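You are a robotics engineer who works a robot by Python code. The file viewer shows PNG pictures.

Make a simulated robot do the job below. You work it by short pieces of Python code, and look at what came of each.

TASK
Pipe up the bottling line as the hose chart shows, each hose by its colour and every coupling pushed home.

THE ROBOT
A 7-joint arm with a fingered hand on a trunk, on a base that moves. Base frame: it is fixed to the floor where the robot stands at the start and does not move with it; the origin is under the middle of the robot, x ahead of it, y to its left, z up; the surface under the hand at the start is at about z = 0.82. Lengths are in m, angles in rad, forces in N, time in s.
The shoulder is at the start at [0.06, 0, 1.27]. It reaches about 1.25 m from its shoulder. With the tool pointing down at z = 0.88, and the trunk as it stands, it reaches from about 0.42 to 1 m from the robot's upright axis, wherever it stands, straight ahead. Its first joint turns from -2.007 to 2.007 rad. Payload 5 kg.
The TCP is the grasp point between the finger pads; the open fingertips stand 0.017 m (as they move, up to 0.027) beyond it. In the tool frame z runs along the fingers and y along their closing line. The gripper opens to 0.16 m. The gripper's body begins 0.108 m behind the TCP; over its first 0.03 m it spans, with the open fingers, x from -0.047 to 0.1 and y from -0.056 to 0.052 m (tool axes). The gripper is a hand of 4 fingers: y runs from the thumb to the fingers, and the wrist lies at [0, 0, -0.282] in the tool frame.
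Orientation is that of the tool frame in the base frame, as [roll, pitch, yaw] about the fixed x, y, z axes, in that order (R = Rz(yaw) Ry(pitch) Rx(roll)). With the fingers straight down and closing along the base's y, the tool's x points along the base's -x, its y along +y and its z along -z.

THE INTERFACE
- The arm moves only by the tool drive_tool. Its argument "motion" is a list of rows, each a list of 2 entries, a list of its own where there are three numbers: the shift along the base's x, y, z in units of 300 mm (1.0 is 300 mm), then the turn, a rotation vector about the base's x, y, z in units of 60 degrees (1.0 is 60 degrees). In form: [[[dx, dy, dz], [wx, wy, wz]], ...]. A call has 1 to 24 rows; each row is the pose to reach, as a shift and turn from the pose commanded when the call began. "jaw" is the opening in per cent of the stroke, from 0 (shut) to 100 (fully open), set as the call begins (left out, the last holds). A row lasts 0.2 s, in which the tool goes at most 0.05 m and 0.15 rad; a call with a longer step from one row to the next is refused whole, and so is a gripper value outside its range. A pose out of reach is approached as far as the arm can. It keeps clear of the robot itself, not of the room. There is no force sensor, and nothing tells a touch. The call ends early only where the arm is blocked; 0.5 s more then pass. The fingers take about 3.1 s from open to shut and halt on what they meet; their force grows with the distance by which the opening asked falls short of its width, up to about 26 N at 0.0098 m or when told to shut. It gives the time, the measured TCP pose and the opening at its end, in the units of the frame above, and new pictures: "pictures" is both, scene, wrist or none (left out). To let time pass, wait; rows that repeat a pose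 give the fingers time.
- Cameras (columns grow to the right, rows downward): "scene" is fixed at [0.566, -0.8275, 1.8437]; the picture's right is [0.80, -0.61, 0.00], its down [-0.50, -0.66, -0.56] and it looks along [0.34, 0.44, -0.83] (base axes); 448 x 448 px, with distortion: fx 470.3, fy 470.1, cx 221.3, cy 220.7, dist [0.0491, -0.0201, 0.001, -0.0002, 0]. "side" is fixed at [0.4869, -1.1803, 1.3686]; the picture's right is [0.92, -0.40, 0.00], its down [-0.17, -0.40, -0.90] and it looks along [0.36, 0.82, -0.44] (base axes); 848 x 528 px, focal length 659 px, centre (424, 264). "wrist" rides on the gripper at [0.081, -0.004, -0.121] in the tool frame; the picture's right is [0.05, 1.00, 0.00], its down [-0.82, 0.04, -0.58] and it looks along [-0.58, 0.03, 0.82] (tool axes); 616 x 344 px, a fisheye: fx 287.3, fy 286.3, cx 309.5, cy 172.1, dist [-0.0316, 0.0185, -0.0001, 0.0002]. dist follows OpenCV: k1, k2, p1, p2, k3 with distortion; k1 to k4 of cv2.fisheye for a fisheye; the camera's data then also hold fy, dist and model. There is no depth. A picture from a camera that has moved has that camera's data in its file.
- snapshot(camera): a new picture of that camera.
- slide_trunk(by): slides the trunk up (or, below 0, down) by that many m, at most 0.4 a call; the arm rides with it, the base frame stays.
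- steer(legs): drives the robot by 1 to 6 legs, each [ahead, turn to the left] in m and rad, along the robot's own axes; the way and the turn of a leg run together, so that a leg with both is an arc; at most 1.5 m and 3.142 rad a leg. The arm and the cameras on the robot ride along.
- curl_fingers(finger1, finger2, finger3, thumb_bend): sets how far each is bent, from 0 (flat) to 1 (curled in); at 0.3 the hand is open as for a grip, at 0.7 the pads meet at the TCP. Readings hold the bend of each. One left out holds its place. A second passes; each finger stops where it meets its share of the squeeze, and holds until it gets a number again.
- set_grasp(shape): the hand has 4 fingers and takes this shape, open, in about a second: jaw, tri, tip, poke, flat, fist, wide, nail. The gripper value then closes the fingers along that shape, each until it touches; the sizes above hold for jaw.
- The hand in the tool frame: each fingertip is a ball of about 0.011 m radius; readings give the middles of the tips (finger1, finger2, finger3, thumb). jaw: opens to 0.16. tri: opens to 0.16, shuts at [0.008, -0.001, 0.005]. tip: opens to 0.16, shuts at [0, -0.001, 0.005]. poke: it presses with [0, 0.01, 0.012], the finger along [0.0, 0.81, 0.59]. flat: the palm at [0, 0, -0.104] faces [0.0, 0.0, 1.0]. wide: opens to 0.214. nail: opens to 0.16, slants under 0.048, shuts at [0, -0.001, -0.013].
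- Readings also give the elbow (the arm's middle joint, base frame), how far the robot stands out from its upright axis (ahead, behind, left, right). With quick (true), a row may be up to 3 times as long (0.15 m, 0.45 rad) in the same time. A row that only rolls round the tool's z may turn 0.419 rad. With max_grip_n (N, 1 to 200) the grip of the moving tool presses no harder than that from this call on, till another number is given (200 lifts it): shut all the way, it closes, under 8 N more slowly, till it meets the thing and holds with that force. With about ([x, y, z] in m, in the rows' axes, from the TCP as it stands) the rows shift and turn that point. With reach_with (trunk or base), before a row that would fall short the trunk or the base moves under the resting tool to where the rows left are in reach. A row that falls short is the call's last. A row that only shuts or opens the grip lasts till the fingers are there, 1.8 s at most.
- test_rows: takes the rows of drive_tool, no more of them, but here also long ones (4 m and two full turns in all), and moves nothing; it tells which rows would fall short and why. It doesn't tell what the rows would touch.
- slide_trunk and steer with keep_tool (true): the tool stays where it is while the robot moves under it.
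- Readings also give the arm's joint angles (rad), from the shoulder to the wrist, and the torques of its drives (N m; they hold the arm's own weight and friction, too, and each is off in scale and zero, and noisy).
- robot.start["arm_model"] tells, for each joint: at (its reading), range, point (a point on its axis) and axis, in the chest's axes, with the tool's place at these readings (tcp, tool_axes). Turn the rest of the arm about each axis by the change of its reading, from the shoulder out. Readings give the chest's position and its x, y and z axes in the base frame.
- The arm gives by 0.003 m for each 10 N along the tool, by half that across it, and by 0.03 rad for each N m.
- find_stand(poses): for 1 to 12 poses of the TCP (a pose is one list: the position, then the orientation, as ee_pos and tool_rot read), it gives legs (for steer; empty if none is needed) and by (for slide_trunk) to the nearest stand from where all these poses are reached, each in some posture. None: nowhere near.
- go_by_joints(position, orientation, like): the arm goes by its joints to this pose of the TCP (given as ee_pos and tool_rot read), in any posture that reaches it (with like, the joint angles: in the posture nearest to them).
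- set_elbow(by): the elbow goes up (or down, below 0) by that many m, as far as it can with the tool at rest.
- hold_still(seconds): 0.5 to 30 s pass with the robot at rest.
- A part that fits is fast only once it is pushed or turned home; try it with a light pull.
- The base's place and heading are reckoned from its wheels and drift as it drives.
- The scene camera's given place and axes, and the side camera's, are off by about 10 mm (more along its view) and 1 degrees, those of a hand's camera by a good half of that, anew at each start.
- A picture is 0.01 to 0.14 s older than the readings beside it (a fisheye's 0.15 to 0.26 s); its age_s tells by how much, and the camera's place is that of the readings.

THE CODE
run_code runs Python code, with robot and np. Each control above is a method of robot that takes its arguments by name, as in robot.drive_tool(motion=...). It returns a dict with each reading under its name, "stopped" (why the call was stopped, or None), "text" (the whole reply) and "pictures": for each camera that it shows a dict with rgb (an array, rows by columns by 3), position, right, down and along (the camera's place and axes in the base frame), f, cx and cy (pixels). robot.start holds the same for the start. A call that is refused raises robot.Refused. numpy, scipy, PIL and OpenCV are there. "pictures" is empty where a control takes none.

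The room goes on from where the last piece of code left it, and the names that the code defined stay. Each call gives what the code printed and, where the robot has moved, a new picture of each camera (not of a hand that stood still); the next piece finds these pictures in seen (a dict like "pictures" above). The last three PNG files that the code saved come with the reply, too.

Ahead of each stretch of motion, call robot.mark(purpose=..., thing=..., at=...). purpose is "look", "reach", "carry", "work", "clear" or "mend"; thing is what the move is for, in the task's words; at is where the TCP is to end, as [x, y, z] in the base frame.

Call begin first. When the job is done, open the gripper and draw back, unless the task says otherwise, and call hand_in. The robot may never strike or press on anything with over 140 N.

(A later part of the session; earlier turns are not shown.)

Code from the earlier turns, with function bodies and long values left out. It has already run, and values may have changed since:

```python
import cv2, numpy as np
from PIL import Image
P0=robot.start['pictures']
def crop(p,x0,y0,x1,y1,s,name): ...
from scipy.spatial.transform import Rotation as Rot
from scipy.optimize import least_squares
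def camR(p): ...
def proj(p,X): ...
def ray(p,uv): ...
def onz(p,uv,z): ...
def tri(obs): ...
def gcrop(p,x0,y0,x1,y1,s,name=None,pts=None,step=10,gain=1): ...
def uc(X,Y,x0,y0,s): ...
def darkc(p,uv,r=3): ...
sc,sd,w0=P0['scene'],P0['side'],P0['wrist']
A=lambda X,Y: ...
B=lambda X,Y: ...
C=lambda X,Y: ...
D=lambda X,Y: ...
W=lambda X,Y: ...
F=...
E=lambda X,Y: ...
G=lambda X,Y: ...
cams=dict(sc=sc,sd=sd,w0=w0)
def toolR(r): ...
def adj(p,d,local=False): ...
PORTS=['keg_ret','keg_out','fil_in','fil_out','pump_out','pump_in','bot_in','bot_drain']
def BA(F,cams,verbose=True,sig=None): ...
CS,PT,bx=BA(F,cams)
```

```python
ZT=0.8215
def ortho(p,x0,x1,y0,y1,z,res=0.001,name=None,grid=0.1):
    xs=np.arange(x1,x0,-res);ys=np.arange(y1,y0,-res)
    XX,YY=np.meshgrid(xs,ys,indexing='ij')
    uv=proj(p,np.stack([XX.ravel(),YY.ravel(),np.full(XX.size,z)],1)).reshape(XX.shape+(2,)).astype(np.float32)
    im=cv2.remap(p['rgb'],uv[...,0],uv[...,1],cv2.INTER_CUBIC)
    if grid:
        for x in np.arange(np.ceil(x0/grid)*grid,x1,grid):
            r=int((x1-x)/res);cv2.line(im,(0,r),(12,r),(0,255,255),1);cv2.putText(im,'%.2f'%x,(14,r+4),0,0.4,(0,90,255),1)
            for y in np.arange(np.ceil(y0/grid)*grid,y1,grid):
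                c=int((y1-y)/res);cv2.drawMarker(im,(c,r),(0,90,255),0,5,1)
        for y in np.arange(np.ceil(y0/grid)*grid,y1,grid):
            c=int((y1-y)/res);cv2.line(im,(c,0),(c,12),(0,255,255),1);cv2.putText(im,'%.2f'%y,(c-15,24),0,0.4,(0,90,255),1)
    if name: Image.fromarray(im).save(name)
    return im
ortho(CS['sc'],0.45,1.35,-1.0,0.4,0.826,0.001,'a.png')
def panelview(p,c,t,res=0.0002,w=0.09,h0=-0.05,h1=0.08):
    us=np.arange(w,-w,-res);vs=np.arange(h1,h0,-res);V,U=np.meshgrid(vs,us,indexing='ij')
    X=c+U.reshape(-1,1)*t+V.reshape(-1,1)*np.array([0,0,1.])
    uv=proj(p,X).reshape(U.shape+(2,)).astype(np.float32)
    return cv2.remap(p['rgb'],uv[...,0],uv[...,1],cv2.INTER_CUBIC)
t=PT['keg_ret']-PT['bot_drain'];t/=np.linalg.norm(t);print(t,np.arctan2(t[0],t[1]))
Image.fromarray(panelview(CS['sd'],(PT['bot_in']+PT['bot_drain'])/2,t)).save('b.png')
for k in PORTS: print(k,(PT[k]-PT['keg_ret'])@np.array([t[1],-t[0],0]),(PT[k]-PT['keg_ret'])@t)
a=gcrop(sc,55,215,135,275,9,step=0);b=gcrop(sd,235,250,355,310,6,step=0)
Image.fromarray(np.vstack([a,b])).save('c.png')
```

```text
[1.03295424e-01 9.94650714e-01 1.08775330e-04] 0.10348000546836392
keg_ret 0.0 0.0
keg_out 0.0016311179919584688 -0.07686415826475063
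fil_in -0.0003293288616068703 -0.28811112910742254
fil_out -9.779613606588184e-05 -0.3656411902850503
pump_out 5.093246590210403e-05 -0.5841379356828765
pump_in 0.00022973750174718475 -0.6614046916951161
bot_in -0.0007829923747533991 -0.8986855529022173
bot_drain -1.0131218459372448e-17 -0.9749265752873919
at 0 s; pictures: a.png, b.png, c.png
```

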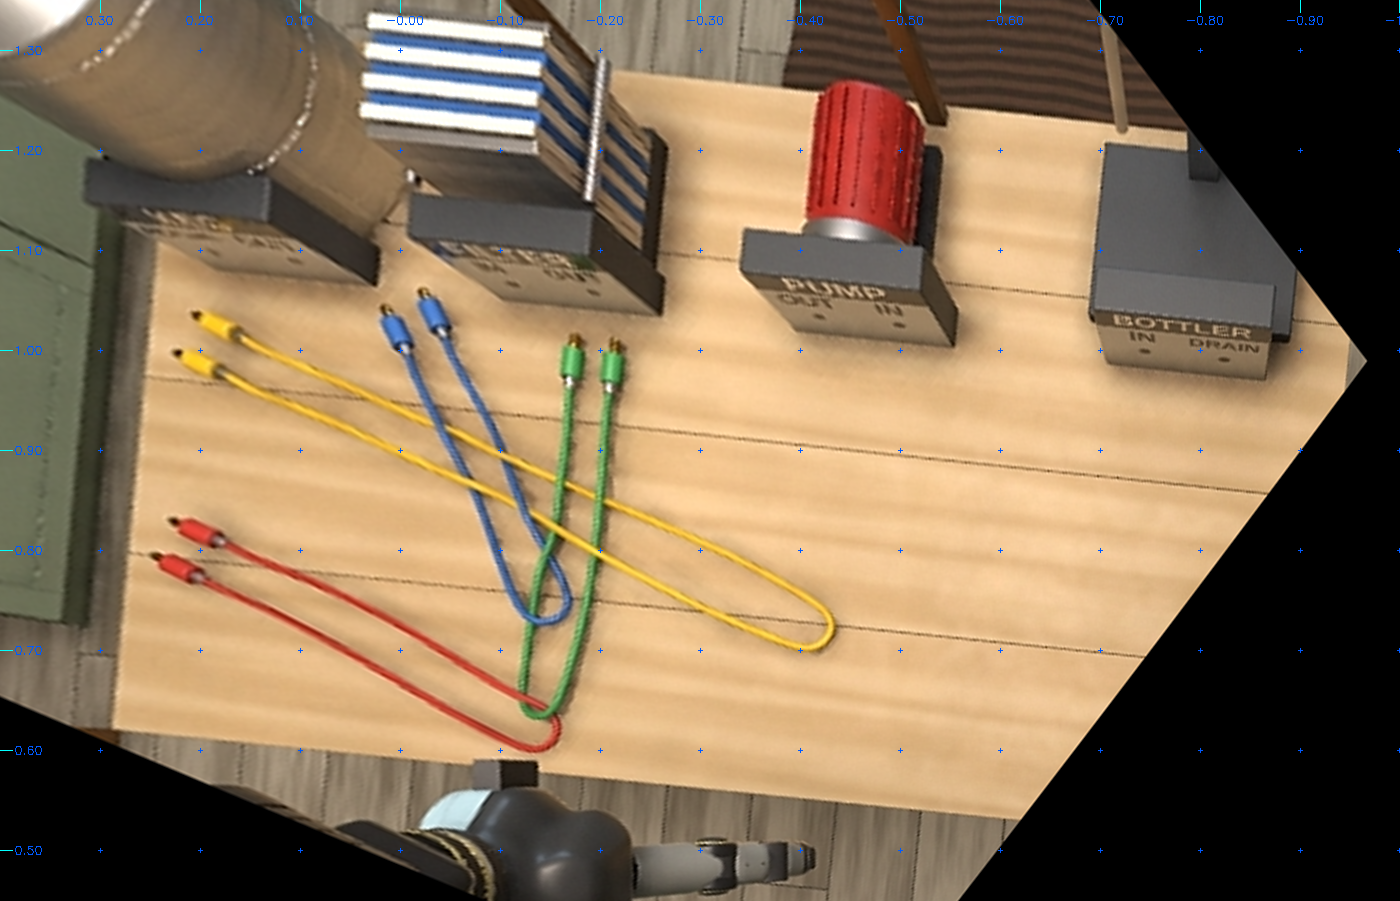

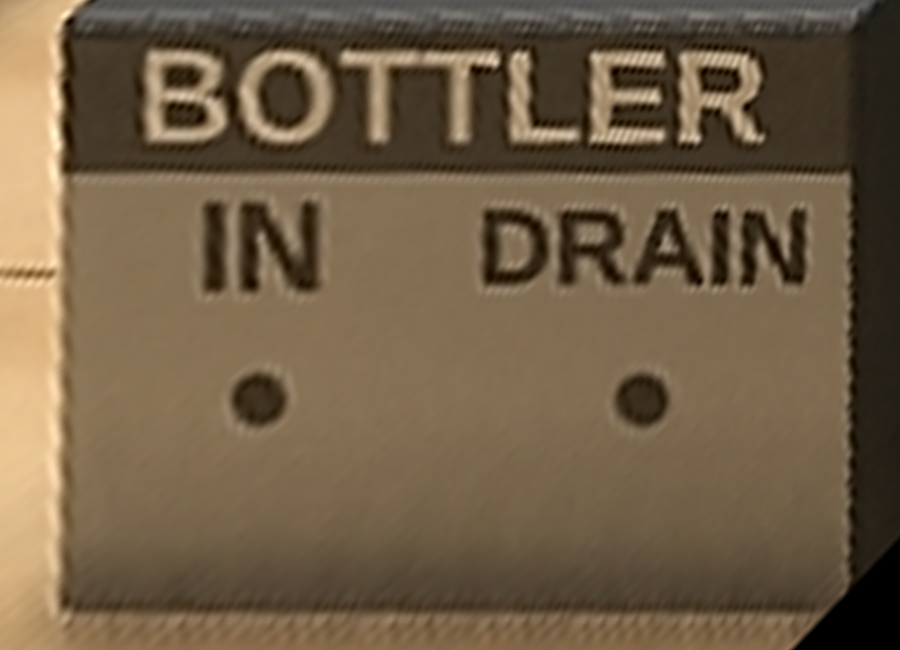

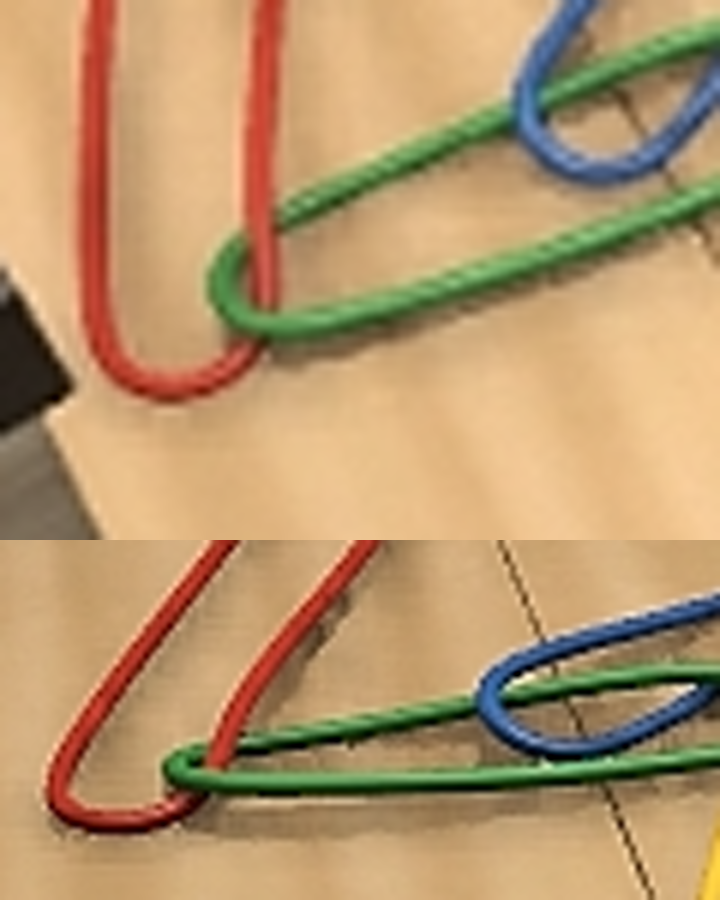

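```python
from scipy.spatial.transform import Slerp
from scipy.interpolate import CubicSpline, PchipInterpolator
R0=np.diag([-1.,1,-1])
def Rt(psi,th): return (Rot.from_euler('z',psi,degrees=True)*Rot.from_euler('y',-th,degrees=True)).as_matrix()@R0
def eul(R): return Rot.from_matrix(R).as_euler('xyz')
cmd={'p':np.array([0.517,-0.427,1.1396]),'R':R0.copy()}
LOG=[]
def rows_of(poses):
    return [[((p-cmd['p'])/0.3).tolist(),(Rot.from_matrix(R@cmd['R'].T).as_rotvec()/(np.pi/3)).tolist()] for p,R in poses]
def path(wps,v=0.04,w=0.12,ease=True):
    ps=[cmd['p']]+[np.array(a[0],float) for a in wps];Rs=[cmd['R']]+[a[1] for a in wps]
    d=[max(np.linalg.norm(ps[i+1]-ps[i])/v,Rot.from_matrix(Rs[i+1]@Rs[i].T).magnitude()/w,1e-3) for i in range(len(wps))]
    s=np.r_[0,np.cumsum(d)]
    f=PchipInterpolator(s,np.array(ps)) if len(ps)>2 else (lambda t:ps[0]+(ps[1]-ps[0])*t/s[-1])
    sl=Slerp(s,Rot.from_matrix(np.array(Rs)))
    n=max(1,int(np.ceil(s[-1]))+(1 if ease and s[-1]>2 else 0))
    while True:
        wt=np.ones(n)
        if ease and n>3: wt[0]=wt[-1]=0.5
        ts=np.minimum(np.cumsum(wt)/wt.sum()*s[-1],s[-1])
        out=[(np.array(f(t)),sl(t).as_matrix()) for t in ts]
        al=[(cmd['p'],cmd['R'])]+out
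        if all(np.linalg.norm(al[i+1][0]-al[i][0])<0.049 and Rot.from_matrix(al[i+1][1]@al[i][1].T).magnitude()<0.147 for i in range(n)): return out
        n+=1
def show(r):
    R=toolR(r);e=Rot.from_matrix(R@cmd['R'].T).as_rotvec()
    print('t',r['t'],'stop',r['stopped'],'ee',r['ee_pos'],'err mm',np.round((np.array(r['ee_pos'])-cmd['p'])*1e3,1),'rot mrad',np.round(e*1e3,0),'grip',r['grip_width'])
    print('  q',r['joint angles'],'tq',r['joint torques'],'chest',r['chest position'])
def drive(poses,**kw):
    global last
    for i in range(0,len(poses),24):
        ch=poses[i:i+24]
        r=robot.drive_tool(motion=rows_of(ch),**kw);kw.pop('jaw',None)
        cmd['p'],cmd['R']=ch[-1][0].copy(),ch[-1][1].copy()
        last=r;LOG.append((cmd['p'].copy(),cmd['R'].copy(),r))
        if r['stopped']: print('STOPPED',r['text']);break
    show(r);return r
def test(poses):
    r=robot.test_rows(motion=rows_of(poses[:24]));print(r['text'])
print('spout',tri([(CS['sc'],np.array([423.5,287.5])),(CS['sd'],np.array([756,258.]))]))
for uv in [(75,335),(50,335),(45,240),(30,140),(15,70)]: print(uv,onz(CS['w0'],uv,0.0).round(2))
TH=35
test([(np.array([0.97,0.17,0.93]),Rt(62,TH)),(np.array([0.9867,0.1965,0.835]),Rt(62,TH))])
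NP=np.array([t[1],-t[0],0.]);TP=np.array([t[0],t[1],0.]);PSI=np.degrees(np.arctan2(NP[1],NP[0]));print(PSI)
print(robot.find_stand(poses=[list(PT[k]-NP*0.01)+list(eul(Rt(PSI,TH))) for k in PORTS]+[[1.023,0.177,0.835]+list(eul(Rt(62,TH)))])['text'])
robot.mark(purpose='reach',thing='yellow hose coupling',at=[0.987,0.197,0.836])
r=robot.set_grasp(shape='tip');print(r['text'])
```

```text
spout (array([ 1.06657099, -0.74760407,  1.06501923]), [array([ 0.7, -0. ]), array([-1.1,  0.3])])
(75, 335) [ 6.45 -5.77  0.  ]
(50, 335) [ 8.27 -8.43  0.  ]
(45, 240) [ 2.4  -3.23  0.  ]
(30, 140) [ 1.15 -2.49  0.  ]
(15, 70) [ 0.6  -2.39  0.  ]
every row is in reach
fingertips at the last pose, as now bent (base frame): [[0.898, 0.22, 0.812], [0.91, 0.242, 0.829], [0.921, 0.264, 0.846], [1.07, 0.155, 0.832]]
-5.928967577327932
legs: [[0.0, -0.644], [0.375, 0.0], [0.0, 0.644]]
by: 0.0
t: 0.9
ee_pos: [0.5164, -0.4268, 1.1392]
tool_rot: [-3.138, 0.0, 3.141]
grip_width: 0.1598
shape: tip
bend: [0.02, 0.3, 0.02, 0.25]
fingertips: [[0.0306, 0.1233, -0.0146], [-0.0005, 0.0896, 0.0073], [-0.0306, 0.1241, -0.0142], [0.0006, -0.0933, 0.0036]]
joint angles: [1.164, 0.504, 0.531, 1.861, -0.328, 0.864, -2.042]
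joint torques: [-0.6, -25.77, 4.89, -19.06, 0.03, 0.19, -0.05]
elbow: [0.1899, -0.2457, 1.689]
trunk travel left (down, up): [-0.625, 0.365]
robot x, y, heading: [0.0016, -0.0021, 0.002]
stands out: [0.585, 0.31, 0.35, 0.536]
chest position: [-0.0007, -0.0007, 1.2706]
chest axes: [[1.0, 0.0, -0.0001], [0.0, 1.0, 0.0001], [0.0001, -0.0001, 1.0]]
at 1 s; pictures: scene, wrist, side
```

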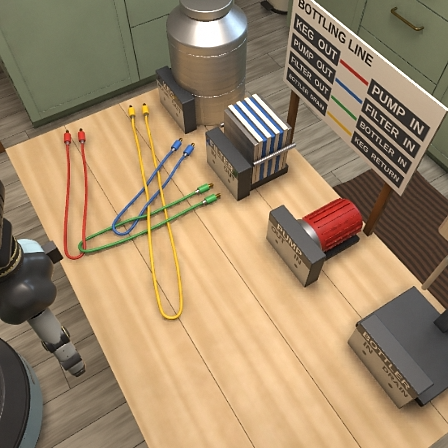

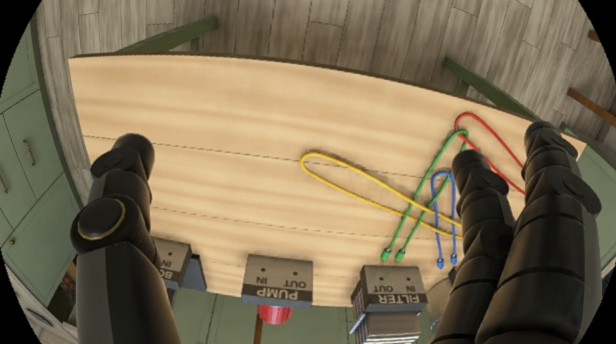

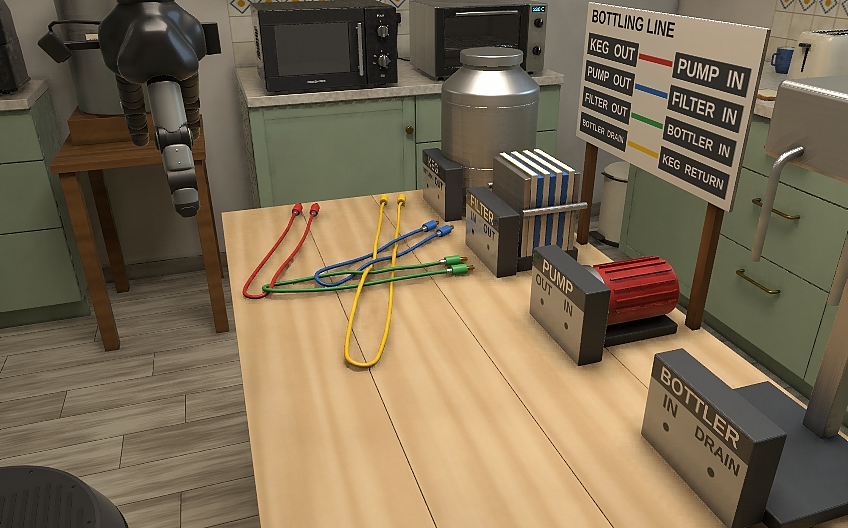

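```python
TH=38
def Rt(psi,th=38,roll=1.5): return (Rot.from_euler('z',psi,degrees=True)*Rot.from_euler('x',roll,degrees=True)*Rot.from_euler('y',-th,degrees=True)).as_matrix()@R0
def hd(psi): return np.array([np.cos(np.radians(psi)),np.sin(np.radians(psi)),0])
UP=np.array([0,0,1.])
Rg=Rt(66)
print((Rg@np.array([[0.0306,0.1237,-0.0144],[-0.0306,0.1237,-0.0144],[0,0.021,0.006],[0,-0.023,0.004],[0.1,0,-0.108],[0.1,-0.03,-0.108]]).T).T.round(4))
g=np.array([0.9867,0.1965,0.838])-hd(66)*0.008
hov=g+UP*0.05-hd(66)*0.02
ps=path([(np.array([0.80,-0.07,1.06]),Rt(40,24,1)),(hov,Rg)],v=0.044)
print(len(ps));test(ps)
robot.mark(purpose='reach',thing='yellow hose coupling',at=g.tolist())
r=drive(ps,jaw=18)
print(r['fingertips'],r['bend'])
```

```text
[[-0.1266  0.0202 -0.0043]
 [-0.106   0.0639  0.0334]
 [-0.0178  0.012  -0.0042]
 [ 0.0219 -0.0071 -0.0038]
 [-0.0585 -0.133   0.0235]
 [-0.0311 -0.1452  0.0227]]
20
every row is in reach
fingertips at the last pose, as now bent (base frame): [[0.849, 0.192, 0.884], [0.895, 0.211, 0.885], [0.87, 0.235, 0.92], [1.062, 0.135, 0.882]]
t 5.4 stop None ee [0.9739, 0.171, 0.8891] err mm [-1.4  0.1  1.1] rot mrad [-4.  2. -1.] grip 0.0298
  q [0.421, 1.454, 0.963, 1.101, -0.504, 0.651, -2.604] tq [-1.35, -38.39, 14.46, -10.24, 0.42, -0.68, -0.08] chest [-0.0009, -0.0006, 1.2707]
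[[0.0306, 0.1244, -0.0148], [-0.001, 0.0248, 0.0059], [-0.0295, 0.1246, -0.015], [-0.0005, -0.027, 0.0034]] [0.01, 0.63, 0.01, 0.62]
at 5 s; pictures: scene, wrist, side
```

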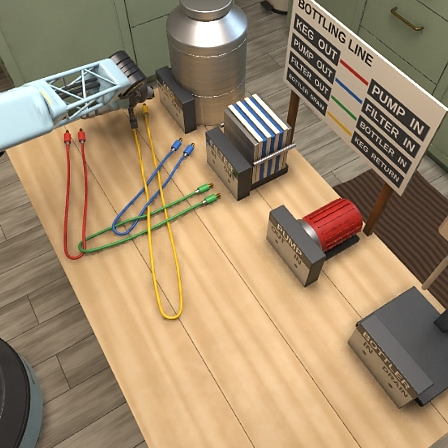

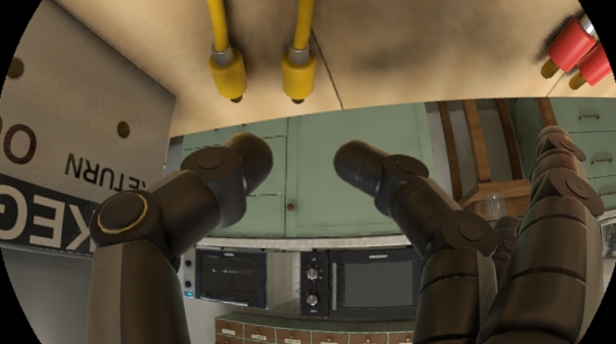

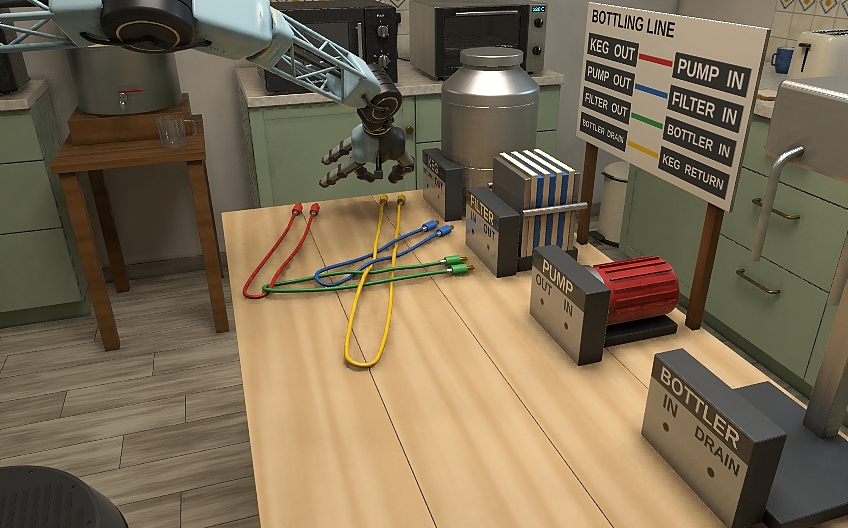

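```python
w1=r['pictures']['wrist'];r1=r
def camtool(r,p=None):
    p=p or r['pictures']['wrist'];R=toolR(r)
    return R.T@(p['position']-np.array(r['ee_pos'])),camR(p)@R
for rr in (robot.start,r1):
    a,b=camtool(rr);print(a.round(4),b.round(4).tolist())
def toolcam(r):
    p=dict(r['pictures']['wrist']);a,b=camtool(r);p['position']=a;p['right'],p['down'],p['along']=b;return p
def planeview(p,o,eu,ev,u0,u1,v0,v1,res,name=None,gain=1,grid=0.01):
    us=np.arange(u0,u1,res);vs=np.arange(v1,v0,-res);V,U=np.meshgrid(vs,us,indexing='ij')
    X=np.array(o)+U.reshape(-1,1)*np.array(eu)+V.reshape(-1,1)*np.array(ev)
    uv=proj(p,X).reshape(U.shape+(2,)).astype(np.float32)
    im=cv2.remap(p['rgb'],uv[...,0],uv[...,1],cv2.INTER_CUBIC)
    if gain!=1: im=(255*(im/255.)**(1/gain)).astype(np.uint8)
    if grid:
      for u in np.arange(np.ceil(u0/grid)*grid,u1,grid):
        c=int(round((u-u0)/res));cv2.putText(im,'%d'%round(u*1e3),(c-10,12),0,0.38,(0,255,255),1)
        for v in np.arange(np.ceil(v0/grid)*grid,v1,grid):
            cv2.drawMarker(im,(c,int(round((v1-v)/res))),(0,255,255),0,5,1)
      for v in np.arange(np.ceil(v0/grid)*grid,v1,grid):
        cv2.putText(im,'%d'%round(v*1e3),(2,int(round((v1-v)/res))+4),0,0.38,(0,255,255),1)
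    if name: Image.fromarray(im).save(name)
    return im
planeview(toolcam(r1),[0,0,0],[0,1,0],[0,0,1],-0.1,0.1,-0.1,0.04,0.0002,'a.png',gain=1.6)
wc=adj(w1,bx[12:18],True)
gcrop(w1,180,0,350,130,7,'b.png',pts=proj(wc,[PT['y1'],PT['y2']]))
gcrop(w1,0,40,200,260,5,'c.png',pts=proj(wc,[PT['keg_ret'],PT['keg_out']]))
```

```text
Traceback (most recent call last):
  File "code9", line 2, in <module>
    w1=r['pictures']['wrist'];r1=r
       ~~~~~~~~~~~~~^^^^^^^^^
KeyError: 'wrist'
at 5 s; pictures: none, as the robot has not moved
```

```python
print(r['pictures'].keys(),seen.keys())
r['pictures']=dict(seen)
w1=r['pictures']['wrist'];r1=r
def camtool(r,p=None):
    p=p or r['pictures']['wrist'];R=toolR(r)
    return R.T@(p['position']-np.array(r['ee_pos'])),camR(p)@R
for rr in (robot.start,r1):
    a,b=camtool(rr);print(a.round(4),b.round(4).tolist())
def toolcam(r):
    p=dict(r['pictures']['wrist']);a,b=camtool(r);p['position']=a;p['right'],p['down'],p['along']=b;return p
def planeview(p,o,eu,ev,u0,u1,v0,v1,res,name=None,gain=1,grid=0.01):
    us=np.arange(u0,u1,res);vs=np.arange(v1,v0,-res);V,U=np.meshgrid(vs,us,indexing='ij')
    X=np.array(o)+U.reshape(-1,1)*np.array(eu)+V.reshape(-1,1)*np.array(ev)
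    uv=proj(p,X).reshape(U.shape+(2,)).astype(np.float32)
    im=cv2.remap(p['rgb'],uv[...,0],uv[...,1],cv2.INTER_CUBIC)
    if gain!=1: im=(255*(im/255.)**(1/gain)).astype(np.uint8)
    if grid:
      for u in np.arange(np.ceil(u0/grid)*grid,u1,grid):
        c=int(round((u-u0)/res));cv2.putText(im,'%d'%round(u*1e3),(c-10,12),0,0.38,(0,255,255),1)
        for v in np.arange(np.ceil(v0/grid)*grid,v1,grid):
            cv2.drawMarker(im,(c,int(round((v1-v)/res))),(0,255,255),0,5,1)
      for v in np.arange(np.ceil(v0/grid)*grid,v1,grid):
        cv2.putText(im,'%d'%round(v*1e3),(2,int(round((v1-v)/res))+4),0,0.38,(0,255,255),1)
    if name: Image.fromarray(im).save(name)
    return im
planeview(toolcam(r1),[0,0,0],[0,1,0],[0,0,1],-0.1,0.1,-0.1,0.04,0.0002,'a.png',gain=1.6)
wc=adj(w1,bx[12:18],True)
gcrop(w1,180,0,350,130,7,'b.png',pts=proj(wc,[PT['y1'],PT['y2']]))
gcrop(w1,0,40,200,260,5,'c.png',pts=proj(wc,[PT['keg_ret'],PT['keg_out']]))
```

```text
dict_keys([]) dict_keys(['scene', 'wrist', 'side'])
[ 0.0789 -0.0069 -0.1209] [[0.0527, 0.9987, -0.003], [-0.8157, 0.0412, -0.577], [-0.5761, 0.0329, 0.8168]]
[ 0.0829 -0.004  -0.1213] [[0.0506, 0.9987, 0.001], [-0.8145, 0.0418, -0.5787], [-0.578, 0.0285, 0.8156]]
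at 5 s; pictures: a.png, b.png, c.png
```

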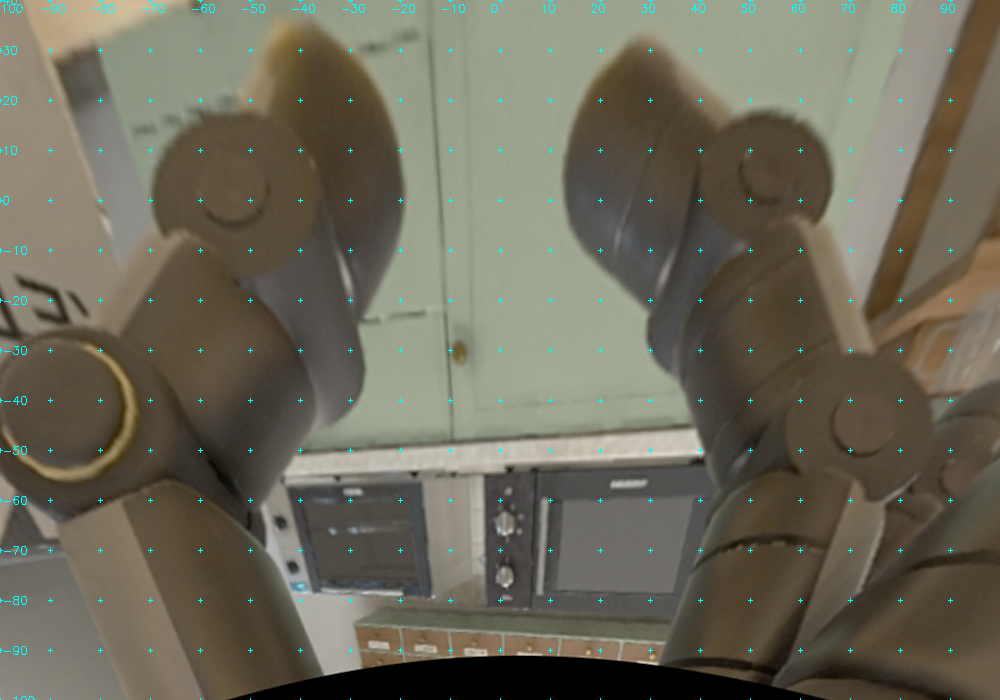

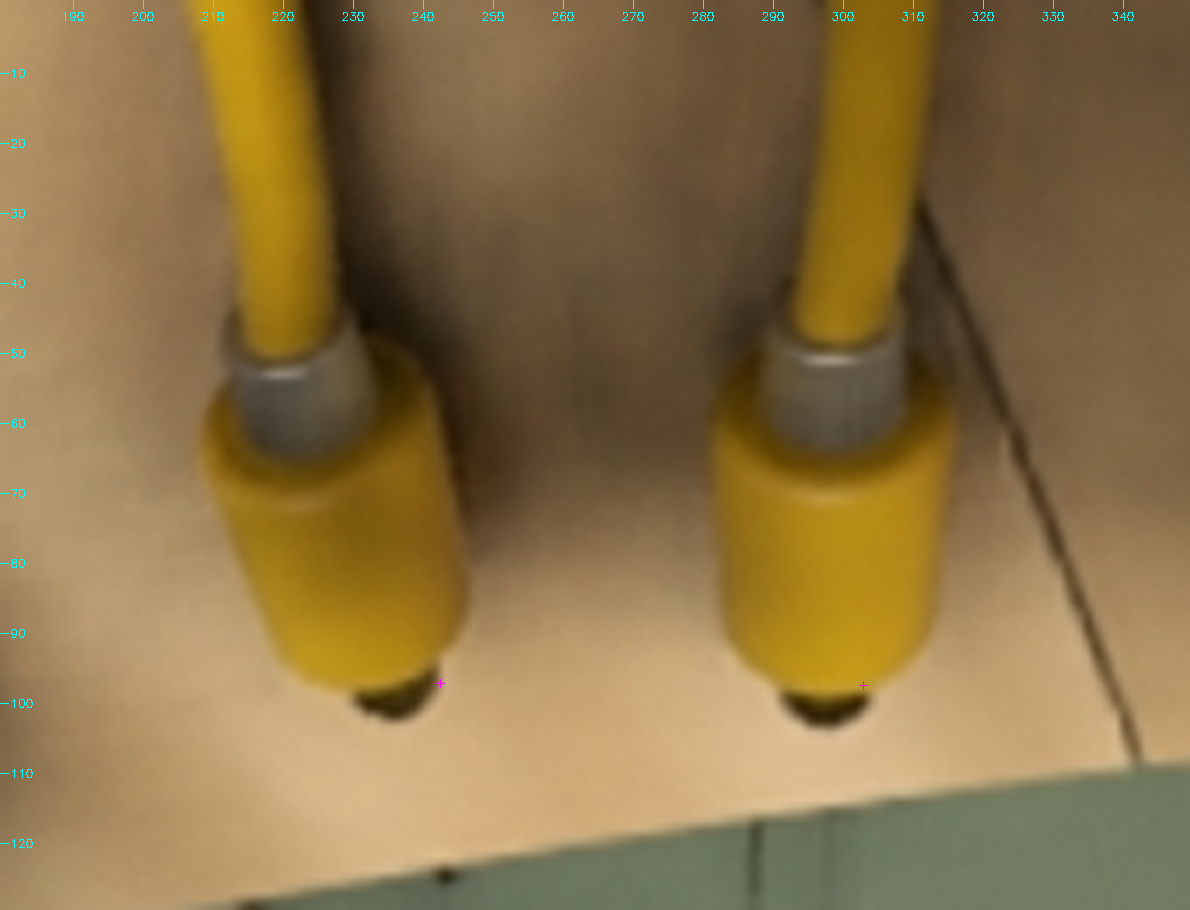

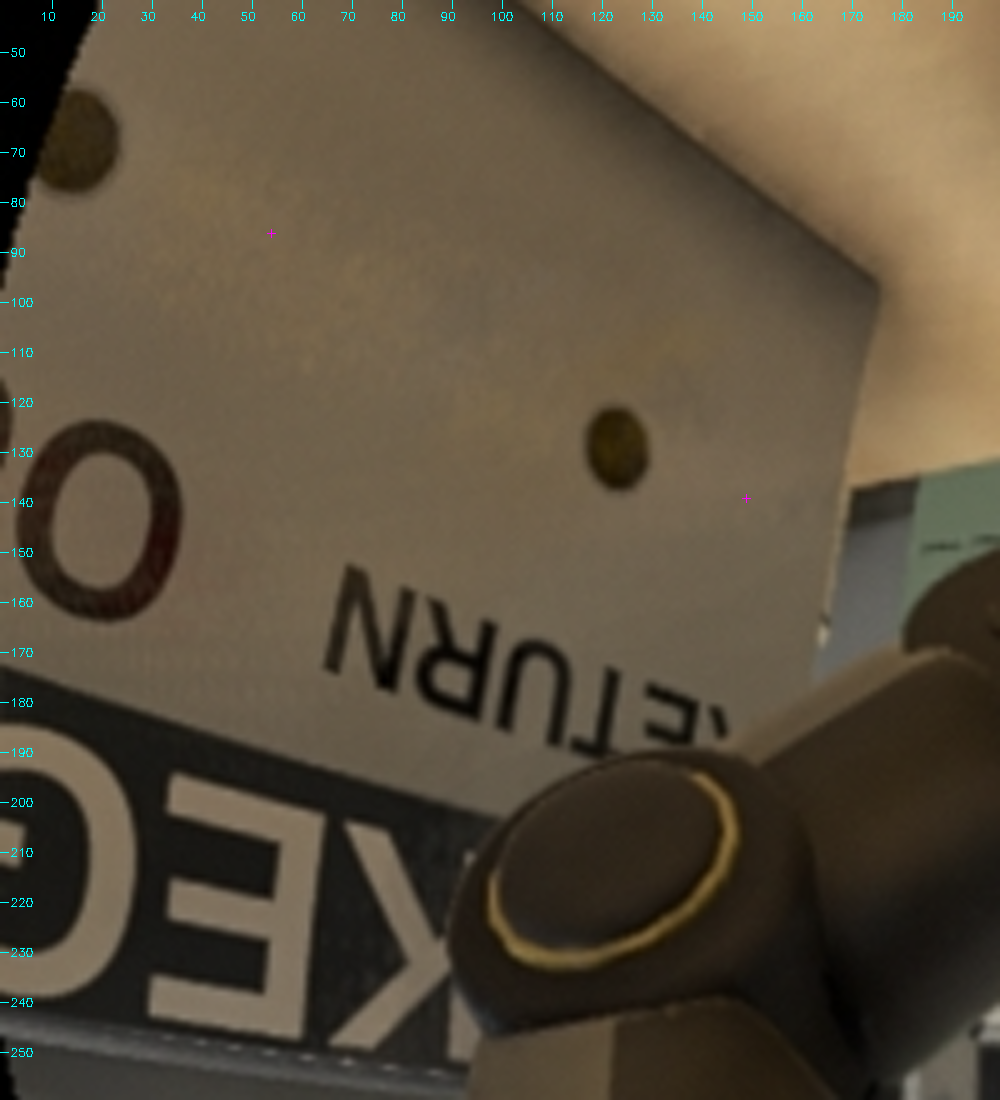

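```python
CT=np.array([0.081,-0.004,-0.121])
am=robot.start['arm_model']
def fk(r):
    q=np.array(r['joint angles'])-np.array(am['at']);p=np.array(am['tcp']);R=np.array(am['tool_axes']).T
    for i in range(6,-1,-1):
        a=np.array(am['axis'][i]);a=a/np.linalg.norm(a);M=Rot.from_rotvec(a*q[i]).as_matrix();o=np.array(am['point'][i])
        p=o+M@(p-o);R=M@R
    Ch=np.array(r['chest axes']).T
    return np.array(r['chest position'])+Ch@p,Ch@R
for rr in (robot.start,r1):
    print(rr['ee_pos'],fk(rr)[0].round(4),(rr['pictures']['wrist']['position']-toolR(rr)@CT).round(4))
print(cmd['p'])
s1=robot.snapshot(camera='wrist');print(s1['text']);print(s1['pictures']['wrist']['position'],w1['position'])
cams['w1']=w1
F['keg_ret']['w1']=darkc(w1,(123,129),11)
F['keg_out']['w1']=uc(74,141,0,40,5)
F['keg_bl']=dict(w1=uc(880,280,0,40,5),sd=D(162,474),sc=B(143,328))
F['y1']['w1']=np.array([298,73.]);F['y2']['w1']=np.array([229,73.])
CS,PT,bx=BA(F,cams)
gcrop(w1,500,0,616,110,8,'b.png',pts=proj(CS['w1'],[PT['r1'],PT['r2']]))
```

```text
[0.5164, -0.4268, 1.1392] [ 0.5169 -0.427   1.1399] [ 0.5185 -0.4297  1.1391]
[0.9739, 0.171, 0.8891] [0.9728 0.1701 0.8888] [0.9732 0.1694 0.8882]
[0.97531137 0.17092073 0.888     ]
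taken
[0.9217 0.0412 0.9342] [0.9217 0.0412 0.9342]
[-6.600e-03  6.000e-03 -1.470e-02 -5.700e-03  5.800e-03 -4.400e-03
 -3.900e-03 -9.100e-03  1.600e-03  1.000e-04  1.300e-03 -6.800e-03
 -9.000e-04  7.000e-04  6.400e-03 -4.400e-03 -9.900e-03  3.100e-03
  8.264e-01  9.437e-01  8.704e-01] 33.67605762338342
keg_ret [1.0705 0.1208 0.8707] [(0.1, -0.3), (0.1, -0.1), (0.1, -0.2)]
keg_out [1.0639 0.0469 0.8701] [(-0.5, 0.1), (0.2, -0.2), (-0.1, 0.0)]
fil_in [ 1.0405 -0.1585  0.8705] [(0.2, -0.3), (-0.2, 0.2), (-0.1, -0.0)]
fil_out [ 1.0329 -0.2337  0.8703] [(-0.0, -0.0), (-0.0, -0.0), (-0.1, 0.0)]
pump_out [ 1.0108 -0.4466  0.8703] [(-0.0, 0.0), (-0.0, -0.0), (-0.0, 0.0)]
pump_in [ 1.0031 -0.5221  0.8703] [(-0.3, 0.2), (0.1, -0.1), (-0.0, 0.2)]
bot_in [ 0.9776 -0.7547  0.8705] [(0.4, -0.2), (-0.2, 0.2), (0.1, 0.0)]
bot_drain [ 0.9706 -0.8296  0.8703] [(-0.2, 0.1), (0.1, -0.1)]
keg_br [1.0611 0.0065 0.8264] [(0.1, 0.0), (-0.0, -0.0)]
keg_tr [1.0597 0.004  0.9437] [(-0.0, -0.2), (0.0, 0.3)]
keg_tl [1.0761 0.1601 0.9436] [(0.1, 0.1), (-0.0, -0.2)]
fil_br [ 1.0318 -0.2736  0.8264] [(-0.0, 0.0), (0.1, -0.2), (-0.0, -0.2)]
fil_bl [ 1.0476 -0.1177  0.8265] [(-0.0, -0.5), (-0.2, 0.3), (-0.3, 0.0)]
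fil_tr [ 1.0289 -0.2756  0.9438] [(0.3, 0.7), (0.0, 0.5), (1.0, 0.6)]
fil_tl [ 1.0455 -0.1192  0.9436] [(-0.0, 0.2), (-0.1, 0.1), (0.2, 0.6)]
pump_br [ 1.0009 -0.5626  0.8266] [(-0.0, -0.0), (0.2, 0.2), (0.3, -0.4)]
pump_bl [ 1.0172 -0.4061  0.8263] [(0.1, -0.0), (-0.1, -0.5), (-0.4, -0.1)]
pump_tr [ 0.9991 -0.5624  0.9438] [(0.2, -0.5), (-0.1, 0.3), (-0.1, -0.2)]
pump_tl [ 1.0162 -0.4056  0.9436] [(-0.2, 0.2), (0.1, -0.2), (-0.0, 0.2)]
bot_bl [ 0.9838 -0.7151  0.8264] [(-0.2, 0.0), (0.1, -0.1), (-0.1, -0.1)]
bot_tl [ 0.9838 -0.7139  0.9436] [(0.1, 0.1), (-0.1, -0.2)]
bot_tr [ 0.9677 -0.8701  0.9436] [(-0.4, 0.1), (0.2, -0.1)]
g1 [ 0.9809 -0.1931  0.838 ] [(0.5, -0.0), (-0.1, -0.4), (-0.0, -0.6)]
g2 [ 0.9761 -0.2319  0.837 ] [(0.5, 0.1), (0.0, -0.6), (0.0, -1.0)]
b1 [ 1.0132 -0.0193  0.8343] [(0.1, -0.0), (-0.1, 0.0)]
b2 [ 1.0297 -0.0563  0.8347] [(0.0, -0.0), (-0.0, 0.0)]
y1 [0.9805 0.1642 0.8368] [(0.3, 1.1), (-0.0, 0.3), (0.0, 0.2)]
y2 [1.0161 0.1478 0.8363] [(0.0, 1.1), (-0.4, 0.9), (-0.1, 0.4)]
r1 [0.7817 0.1898 0.8351] [(0.1, -0.1), (-0.1, 0.0)]
r2 [0.8166 0.1713 0.8353] [(0.0, -0.0), (-0.0, 0.0)]
keg_bl [1.0769 0.16   0.8265] [(0.1, 0.0), (0.1, 0.2), (0.1, 0.1)]
at 5 s; pictures: b.png
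```

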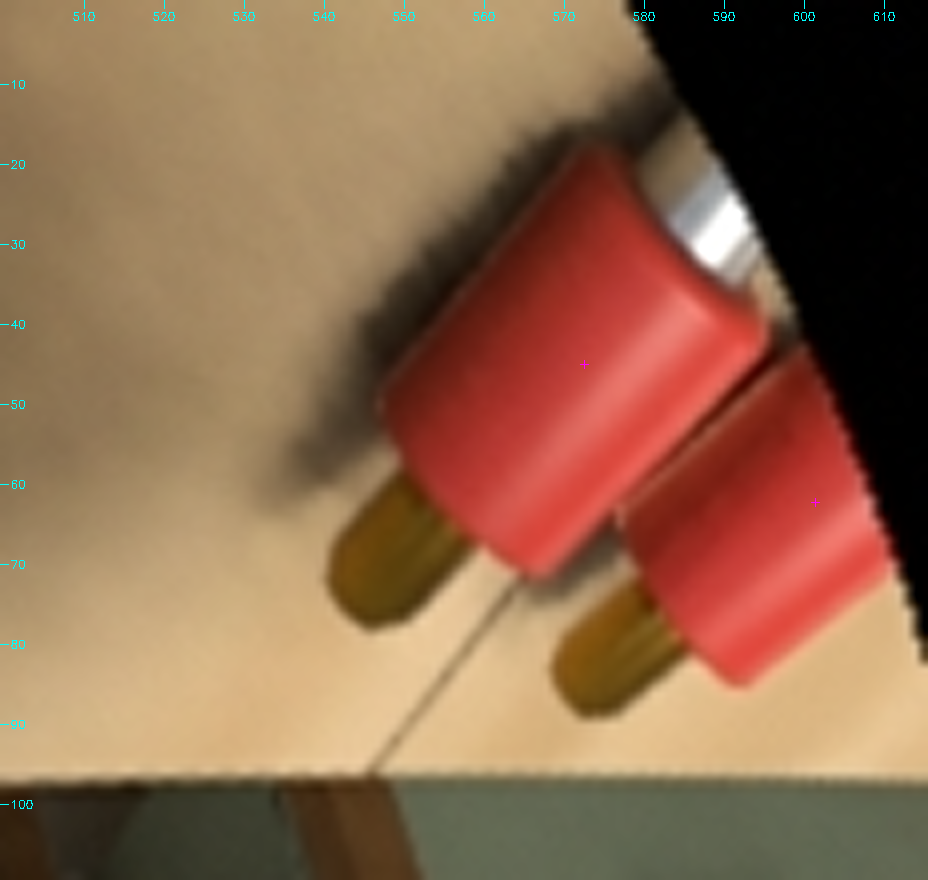

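```python
CR=(camtool(robot.start)[1]+camtool(r1)[1])/2
u_,_,v_=np.linalg.svd(CR);CR=u_@v_
TC0={k:v for k,v in w1.items() if k!='rgb'};TC0['position']=CT.copy();TC0['right'],TC0['down'],TC0['along']=CR
def ballpts(p,c,rad,n=36):
    d=np.array(c)-p['position'];D_=np.linalg.norm(d);d/=D_
    a=np.cross(d,[0.3,0.5,0.8]);a/=np.linalg.norm(a);b=np.cross(d,a);s=rad/D_
    an=np.linspace(0,2*np.pi,n,endpoint=False)
    return proj(p,p['position']+np.sqrt(1-s*s)*d+s*(np.outer(np.cos(an),a)+np.outer(np.sin(an),b)))
def dots(c,pts,x0,y0,s,col=(255,0,255)):
    for u,v in pts: cv2.circle(c,(int((u-x0+.5)*s),int((v-y0+.5)*s)),1,col,-1)
def tipview(rgb,tips,tc,tc2=None,hw=35,s=5,gain=1.7):
    out=[]
    for c in tips:
        u,v=proj(tc,c)[0];x0=int(np.clip(u-hw,0,616-2*hw));y0=int(np.clip(v-hw,0,344-2*hw))
        im=gcrop({'rgb':rgb},x0,y0,x0+2*hw,y0+2*hw,s,gain=gain)
        dots(im,ballpts(tc,c,0.011),x0,y0,s)
        if tc2: dots(im,ballpts(tc2,c,0.011),x0,y0,s,(0,255,0))
        out.append(im)
    return np.hstack(out)
tcb=adj(TC0,bx[12:18],True)
T0=[[0.03,0.0905,0.0065],[0,0.0905,0.0065],[-0.03,0.0905,0.0065],[0,-0.0927,0.0038]]
T1=[[0.03,0.1243,-0.0148],[0,0.0248,0.0059],[-0.03,0.1243,-0.0148],[0,-0.027,0.0036]]
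Image.fromarray(np.vstack([tipview(w0['rgb'],T0,TC0,tcb),tipview(w1['rgb'],T1,TC0,tcb)])).save('a.png')
```

```text
at 5 s; pictures: a.png
```

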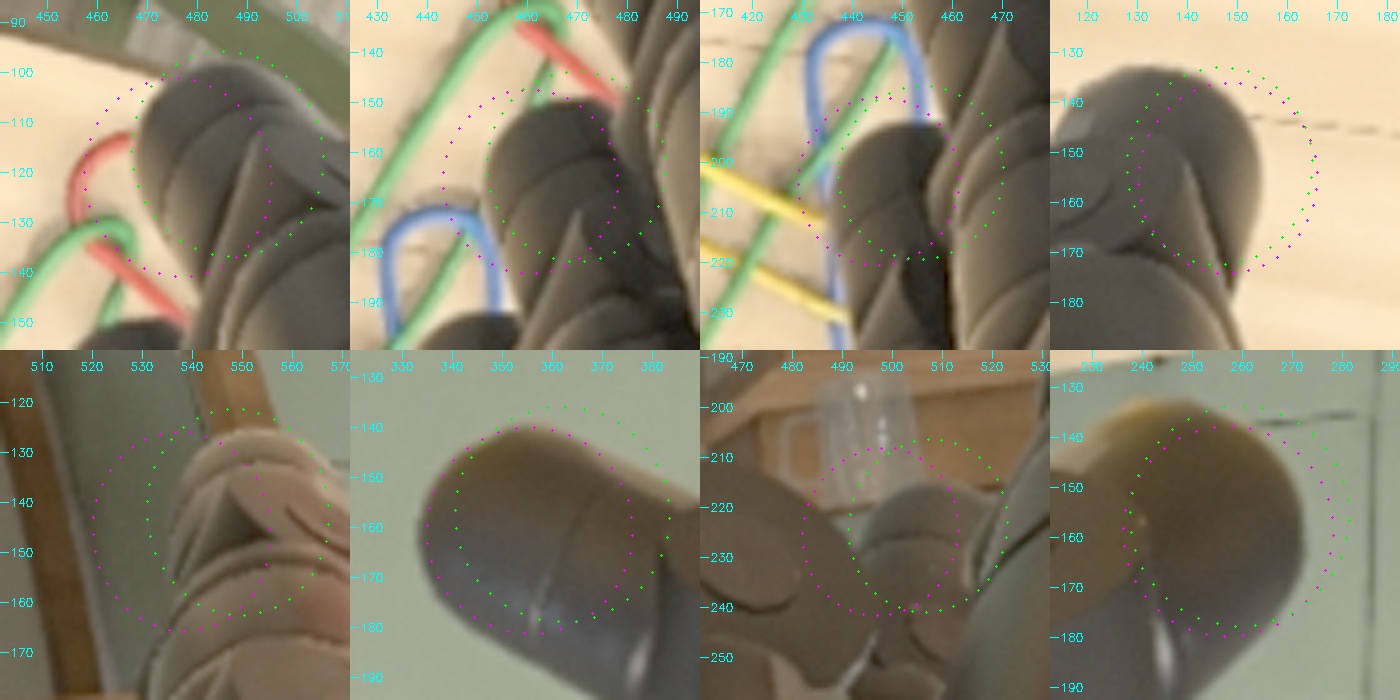

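```python
def wcam(pos,R,tc,rgb=None):
    q=dict(tc);q['position']=np.array(pos)+R@tc['position'];q['right'],q['down'],q['along']=camR(tc)@R.T
    if rgb is not None:q['rgb']=rgb
    return q
WV={'w0':dict(p=np.array([0.5167,-0.4269,1.1395]),R=R0.copy(),rgb=w0['rgb'],stand=0),
    'w1':dict(p=np.array([0.9740,0.1706,0.8886]),R=Rot.from_rotvec([-.002,.001,0]).as_matrix()@Rg,rgb=w1['rgb'],stand=0)}
TIPS=list(zip(T0+T1,[(486,117),(468,166),(450,207),(135,153),(552,145),(355.5,160.5),(507,232),(248,155)]))
def standT(s,p,R):
    M=Rot.from_euler('z',s[2]).as_matrix();c=np.array([0.18,-0.3,0]);return M@(p-c)+c+np.array([s[0],s[1],0]),M@R
def BA2(F,verbose=1):
    names=list(F);wn=list(WV);n0=24
    cs0=dict(sc=CS['sc'],sd=CS['sd']);cs0.update({c:wcam(WV[c]['p'],WV[c]['R'],tcb) for c in wn})
    X0=np.array([PT[k] if k in PT else tri([(cs0[c],uv) for c,uv in F[k].items()])[0] for k in names])
    def unpack(x):
        cs={'sc':adj(sc,x[0:6]),'sd':adj(sd,x[6:12])};tc=adj(TC0,x[12:18],True)
        for i,c in enumerate(wn):
            d=x[n0+6*i:n0+6+6*i];p=WV[c]['p']+d[:3];R=Rot.from_rotvec(d[3:]).as_matrix()@WV[c]['R']
            if WV[c]['stand']: p,R=standT(x[21:24],p,R)
            cs[c]=wcam(p,R,tc,WV[c]['rgb'])
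        return cs,tc,x[n0+6*len(wn):].reshape(-1,3)
    idx={c:[i for i,k in enumerate(names) if c in F[k]] for c in ['sc','sd']+wn}
    UV={c:np.array([F[names[i]][c] for i in idx[c]]) for c in idx}
    SG={c:np.array([[0.25 if names[i] in PORTS else (1.0 if len(names[i])==2 else 0.6)] for i in idx[c]]) for c in idx}
    ib=[i for i,k in enumerate(names) if k[-3:] in('_br','_bl')];it=[i for i,k in enumerate(names) if k[-3:] in('_tr','_tl')];ip=[names.index(k) for k in PORTS]
    ipl=ib+it+ip
    def res(x):
        cs,tc,X=unpack(x)
        r=[((proj(cs[c],X[idx[c]])-UV[c])/SG[c]).ravel() for c in idx if len(idx[c])]
        r+=[(X[ib,2]-x[18])/0.0005,(X[it,2]-x[19])/0.0005,(X[ip,2]-x[20])/0.0002]
        tt=X[ip[0]]-X[ip[-1]];nn=np.array([tt[1],-tt[0],0]);nn/=np.linalg.norm(nn);dd=X[ipl]@nn
        r.append((dd-dd.mean())/0.0007)
        sp=np.linalg.norm(X[ip[0::2]]-X[ip[1::2]],axis=1);r.append((sp-sp.mean())/0.0002)
        r+=[x[0:3]/0.009,x[3:6]/0.012,x[6:9]/0.009,x[9:12]/0.012,x[12:15]/[0.004,0.004,0.007],x[15:18]/0.007,x[21:24]/[0.02,0.02,0.03]]
        d=x[n0:n0+6*len(wn)].reshape(-1,6);r+=[(d[:,:3]/0.0006).ravel(),(d[:,3:]/0.002).ravel()]
        r.append([(x[18]-0.82)/0.006])
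        r.append(((proj(tc,[a for a,b in TIPS])-np.array([b for a,b in TIPS]))/2.0).ravel())
        return np.concatenate(r)
    x0=np.r_[bx[:21],np.zeros(3),np.zeros(6*len(wn)),X0.ravel()]
    s=least_squares(res,x0,loss='soft_l1',f_scale=2.5,x_scale=0.001)
    cs,tc,X=unpack(s.x)
    print('cams',np.round(s.x[:12],4),'\nmount',np.round(s.x[12:18],4),'z',np.round(s.x[18:21],4),'stand',np.round(s.x[21:24],4),'cost',round(s.cost,1))
    print('tips',np.round(proj(tc,[a for a,b in TIPS])-np.array([b for a,b in TIPS]),1).tolist())
    print('views',np.round(s.x[n0:n0+6*len(wn)].reshape(-1,6)*1e3,1).tolist())
    for i,k in enumerate(names):
        if verbose>1 or (verbose and (k in PORTS or len(k)==2)): print(k,np.round(X[i],4),{c:tuple(np.round(proj(cs[c],X[i])[0]-uv,1).tolist()) for c,uv in F[k].items()})
    return cs,tc,dict(zip(names,X)),s.x
F['r2']['w1']=np.array([571.5,45.])
CS,TC,PT,bx=BA2(F)
print(TC['position'])
```

```text
cams [-0.0038  0.0122 -0.0181 -0.0043  0.0069 -0.0025 -0.0012 -0.0016 -0.0015
  0.0005  0.0021 -0.0051] 
mount [ 0.0035 -0.001   0.0122 -0.0065 -0.0094 -0.001 ] z [0.8244 0.9409 0.8672] stand [-0.  0.  0.] cost 41.5
tips [[-0.2, 0.2], [0.6, -0.3], [1.6, -0.9], [-0.4, 1.2], [-0.4, -0.5], [-0.4, -0.7], [-0.2, -3.2], [0.2, 2.9]]
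views [[0.1, -0.2, 0.2, -0.3, -1.3, -1.1], [-0.1, 0.1, -0.1, -0.4, 0.7, 0.0]]
keg_ret [1.0714 0.1302 0.8674] {'sc': (0.2, -0.4), 'sd': (0.3, -0.1), 'w1': (0.1, -0.2)}
keg_out [1.0639 0.055  0.8671] {'sc': (-0.5, 0.3), 'sd': (0.1, -0.2), 'w1': (-0.1, 0.1)}
fil_in [ 1.0415 -0.1499  0.8673] {'sc': (0.3, -0.4), 'sd': (-0.0, 0.3), 'w0': (-0.0, -0.0)}
fil_out [ 1.0339 -0.2251  0.8672] {'sc': (0.0, -0.2), 'sd': (0.1, -0.0), 'w0': (0.0, 0.0)}
pump_out [ 1.0118 -0.4383  0.8672] {'sc': (0.0, 0.0), 'sd': (0.1, 0.0), 'w0': (-0.1, -0.0)}
pump_in [ 1.0043 -0.5136  0.8672] {'sc': (-0.3, 0.1), 'sd': (0.1, -0.1), 'w0': (0.1, 0.2)}
bot_in [ 0.9793 -0.7462  0.8673] {'sc': (0.4, -0.4), 'sd': (-0.1, 0.2), 'w0': (0.2, 0.0)}
bot_drain [ 0.9721 -0.8213  0.8672] {'sc': (-0.1, 0.1), 'sd': (0.1, -0.1)}
g1 [ 0.9814 -0.185   0.8351] {'sc': (0.5, 0.0), 'sd': (-0.1, -0.4), 'w0': (0.0, -0.6)}
g2 [ 0.9766 -0.2238  0.8342] {'sc': (0.6, 0.1), 'sd': (0.0, -0.6), 'w0': (0.0, -0.9)}
b1 [ 1.0136 -0.0106  0.8312] {'sc': (0.1, -0.0), 'sd': (-0.1, 0.0)}
b2 [ 1.0302 -0.0476  0.8316] {'sc': (0.1, -0.0), 'sd': (-0.0, 0.0)}
y1 [0.9796 0.1731 0.8333] {'sc': (0.1, 1.3), 'sd': (-0.4, 0.5), 'w1': (-0.1, 0.4)}
y2 [1.0163 0.1575 0.8322] {'sc': (-0.0, 1.3), 'sd': (-0.6, 1.2), 'w1': (-0.2, 0.5)}
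r1 [0.7818 0.1986 0.8322] {'sc': (0.2, -0.1), 'sd': (-0.1, 0.0)}
r2 [0.8164 0.1779 0.8324] {'sc': (0.3, 0.5), 'sd': (0.0, 0.3), 'w1': (0.0, 0.2)}
[ 0.07495269 -0.00016315 -0.11050552]
at 5 s; pictures: none, as the robot has not moved
```

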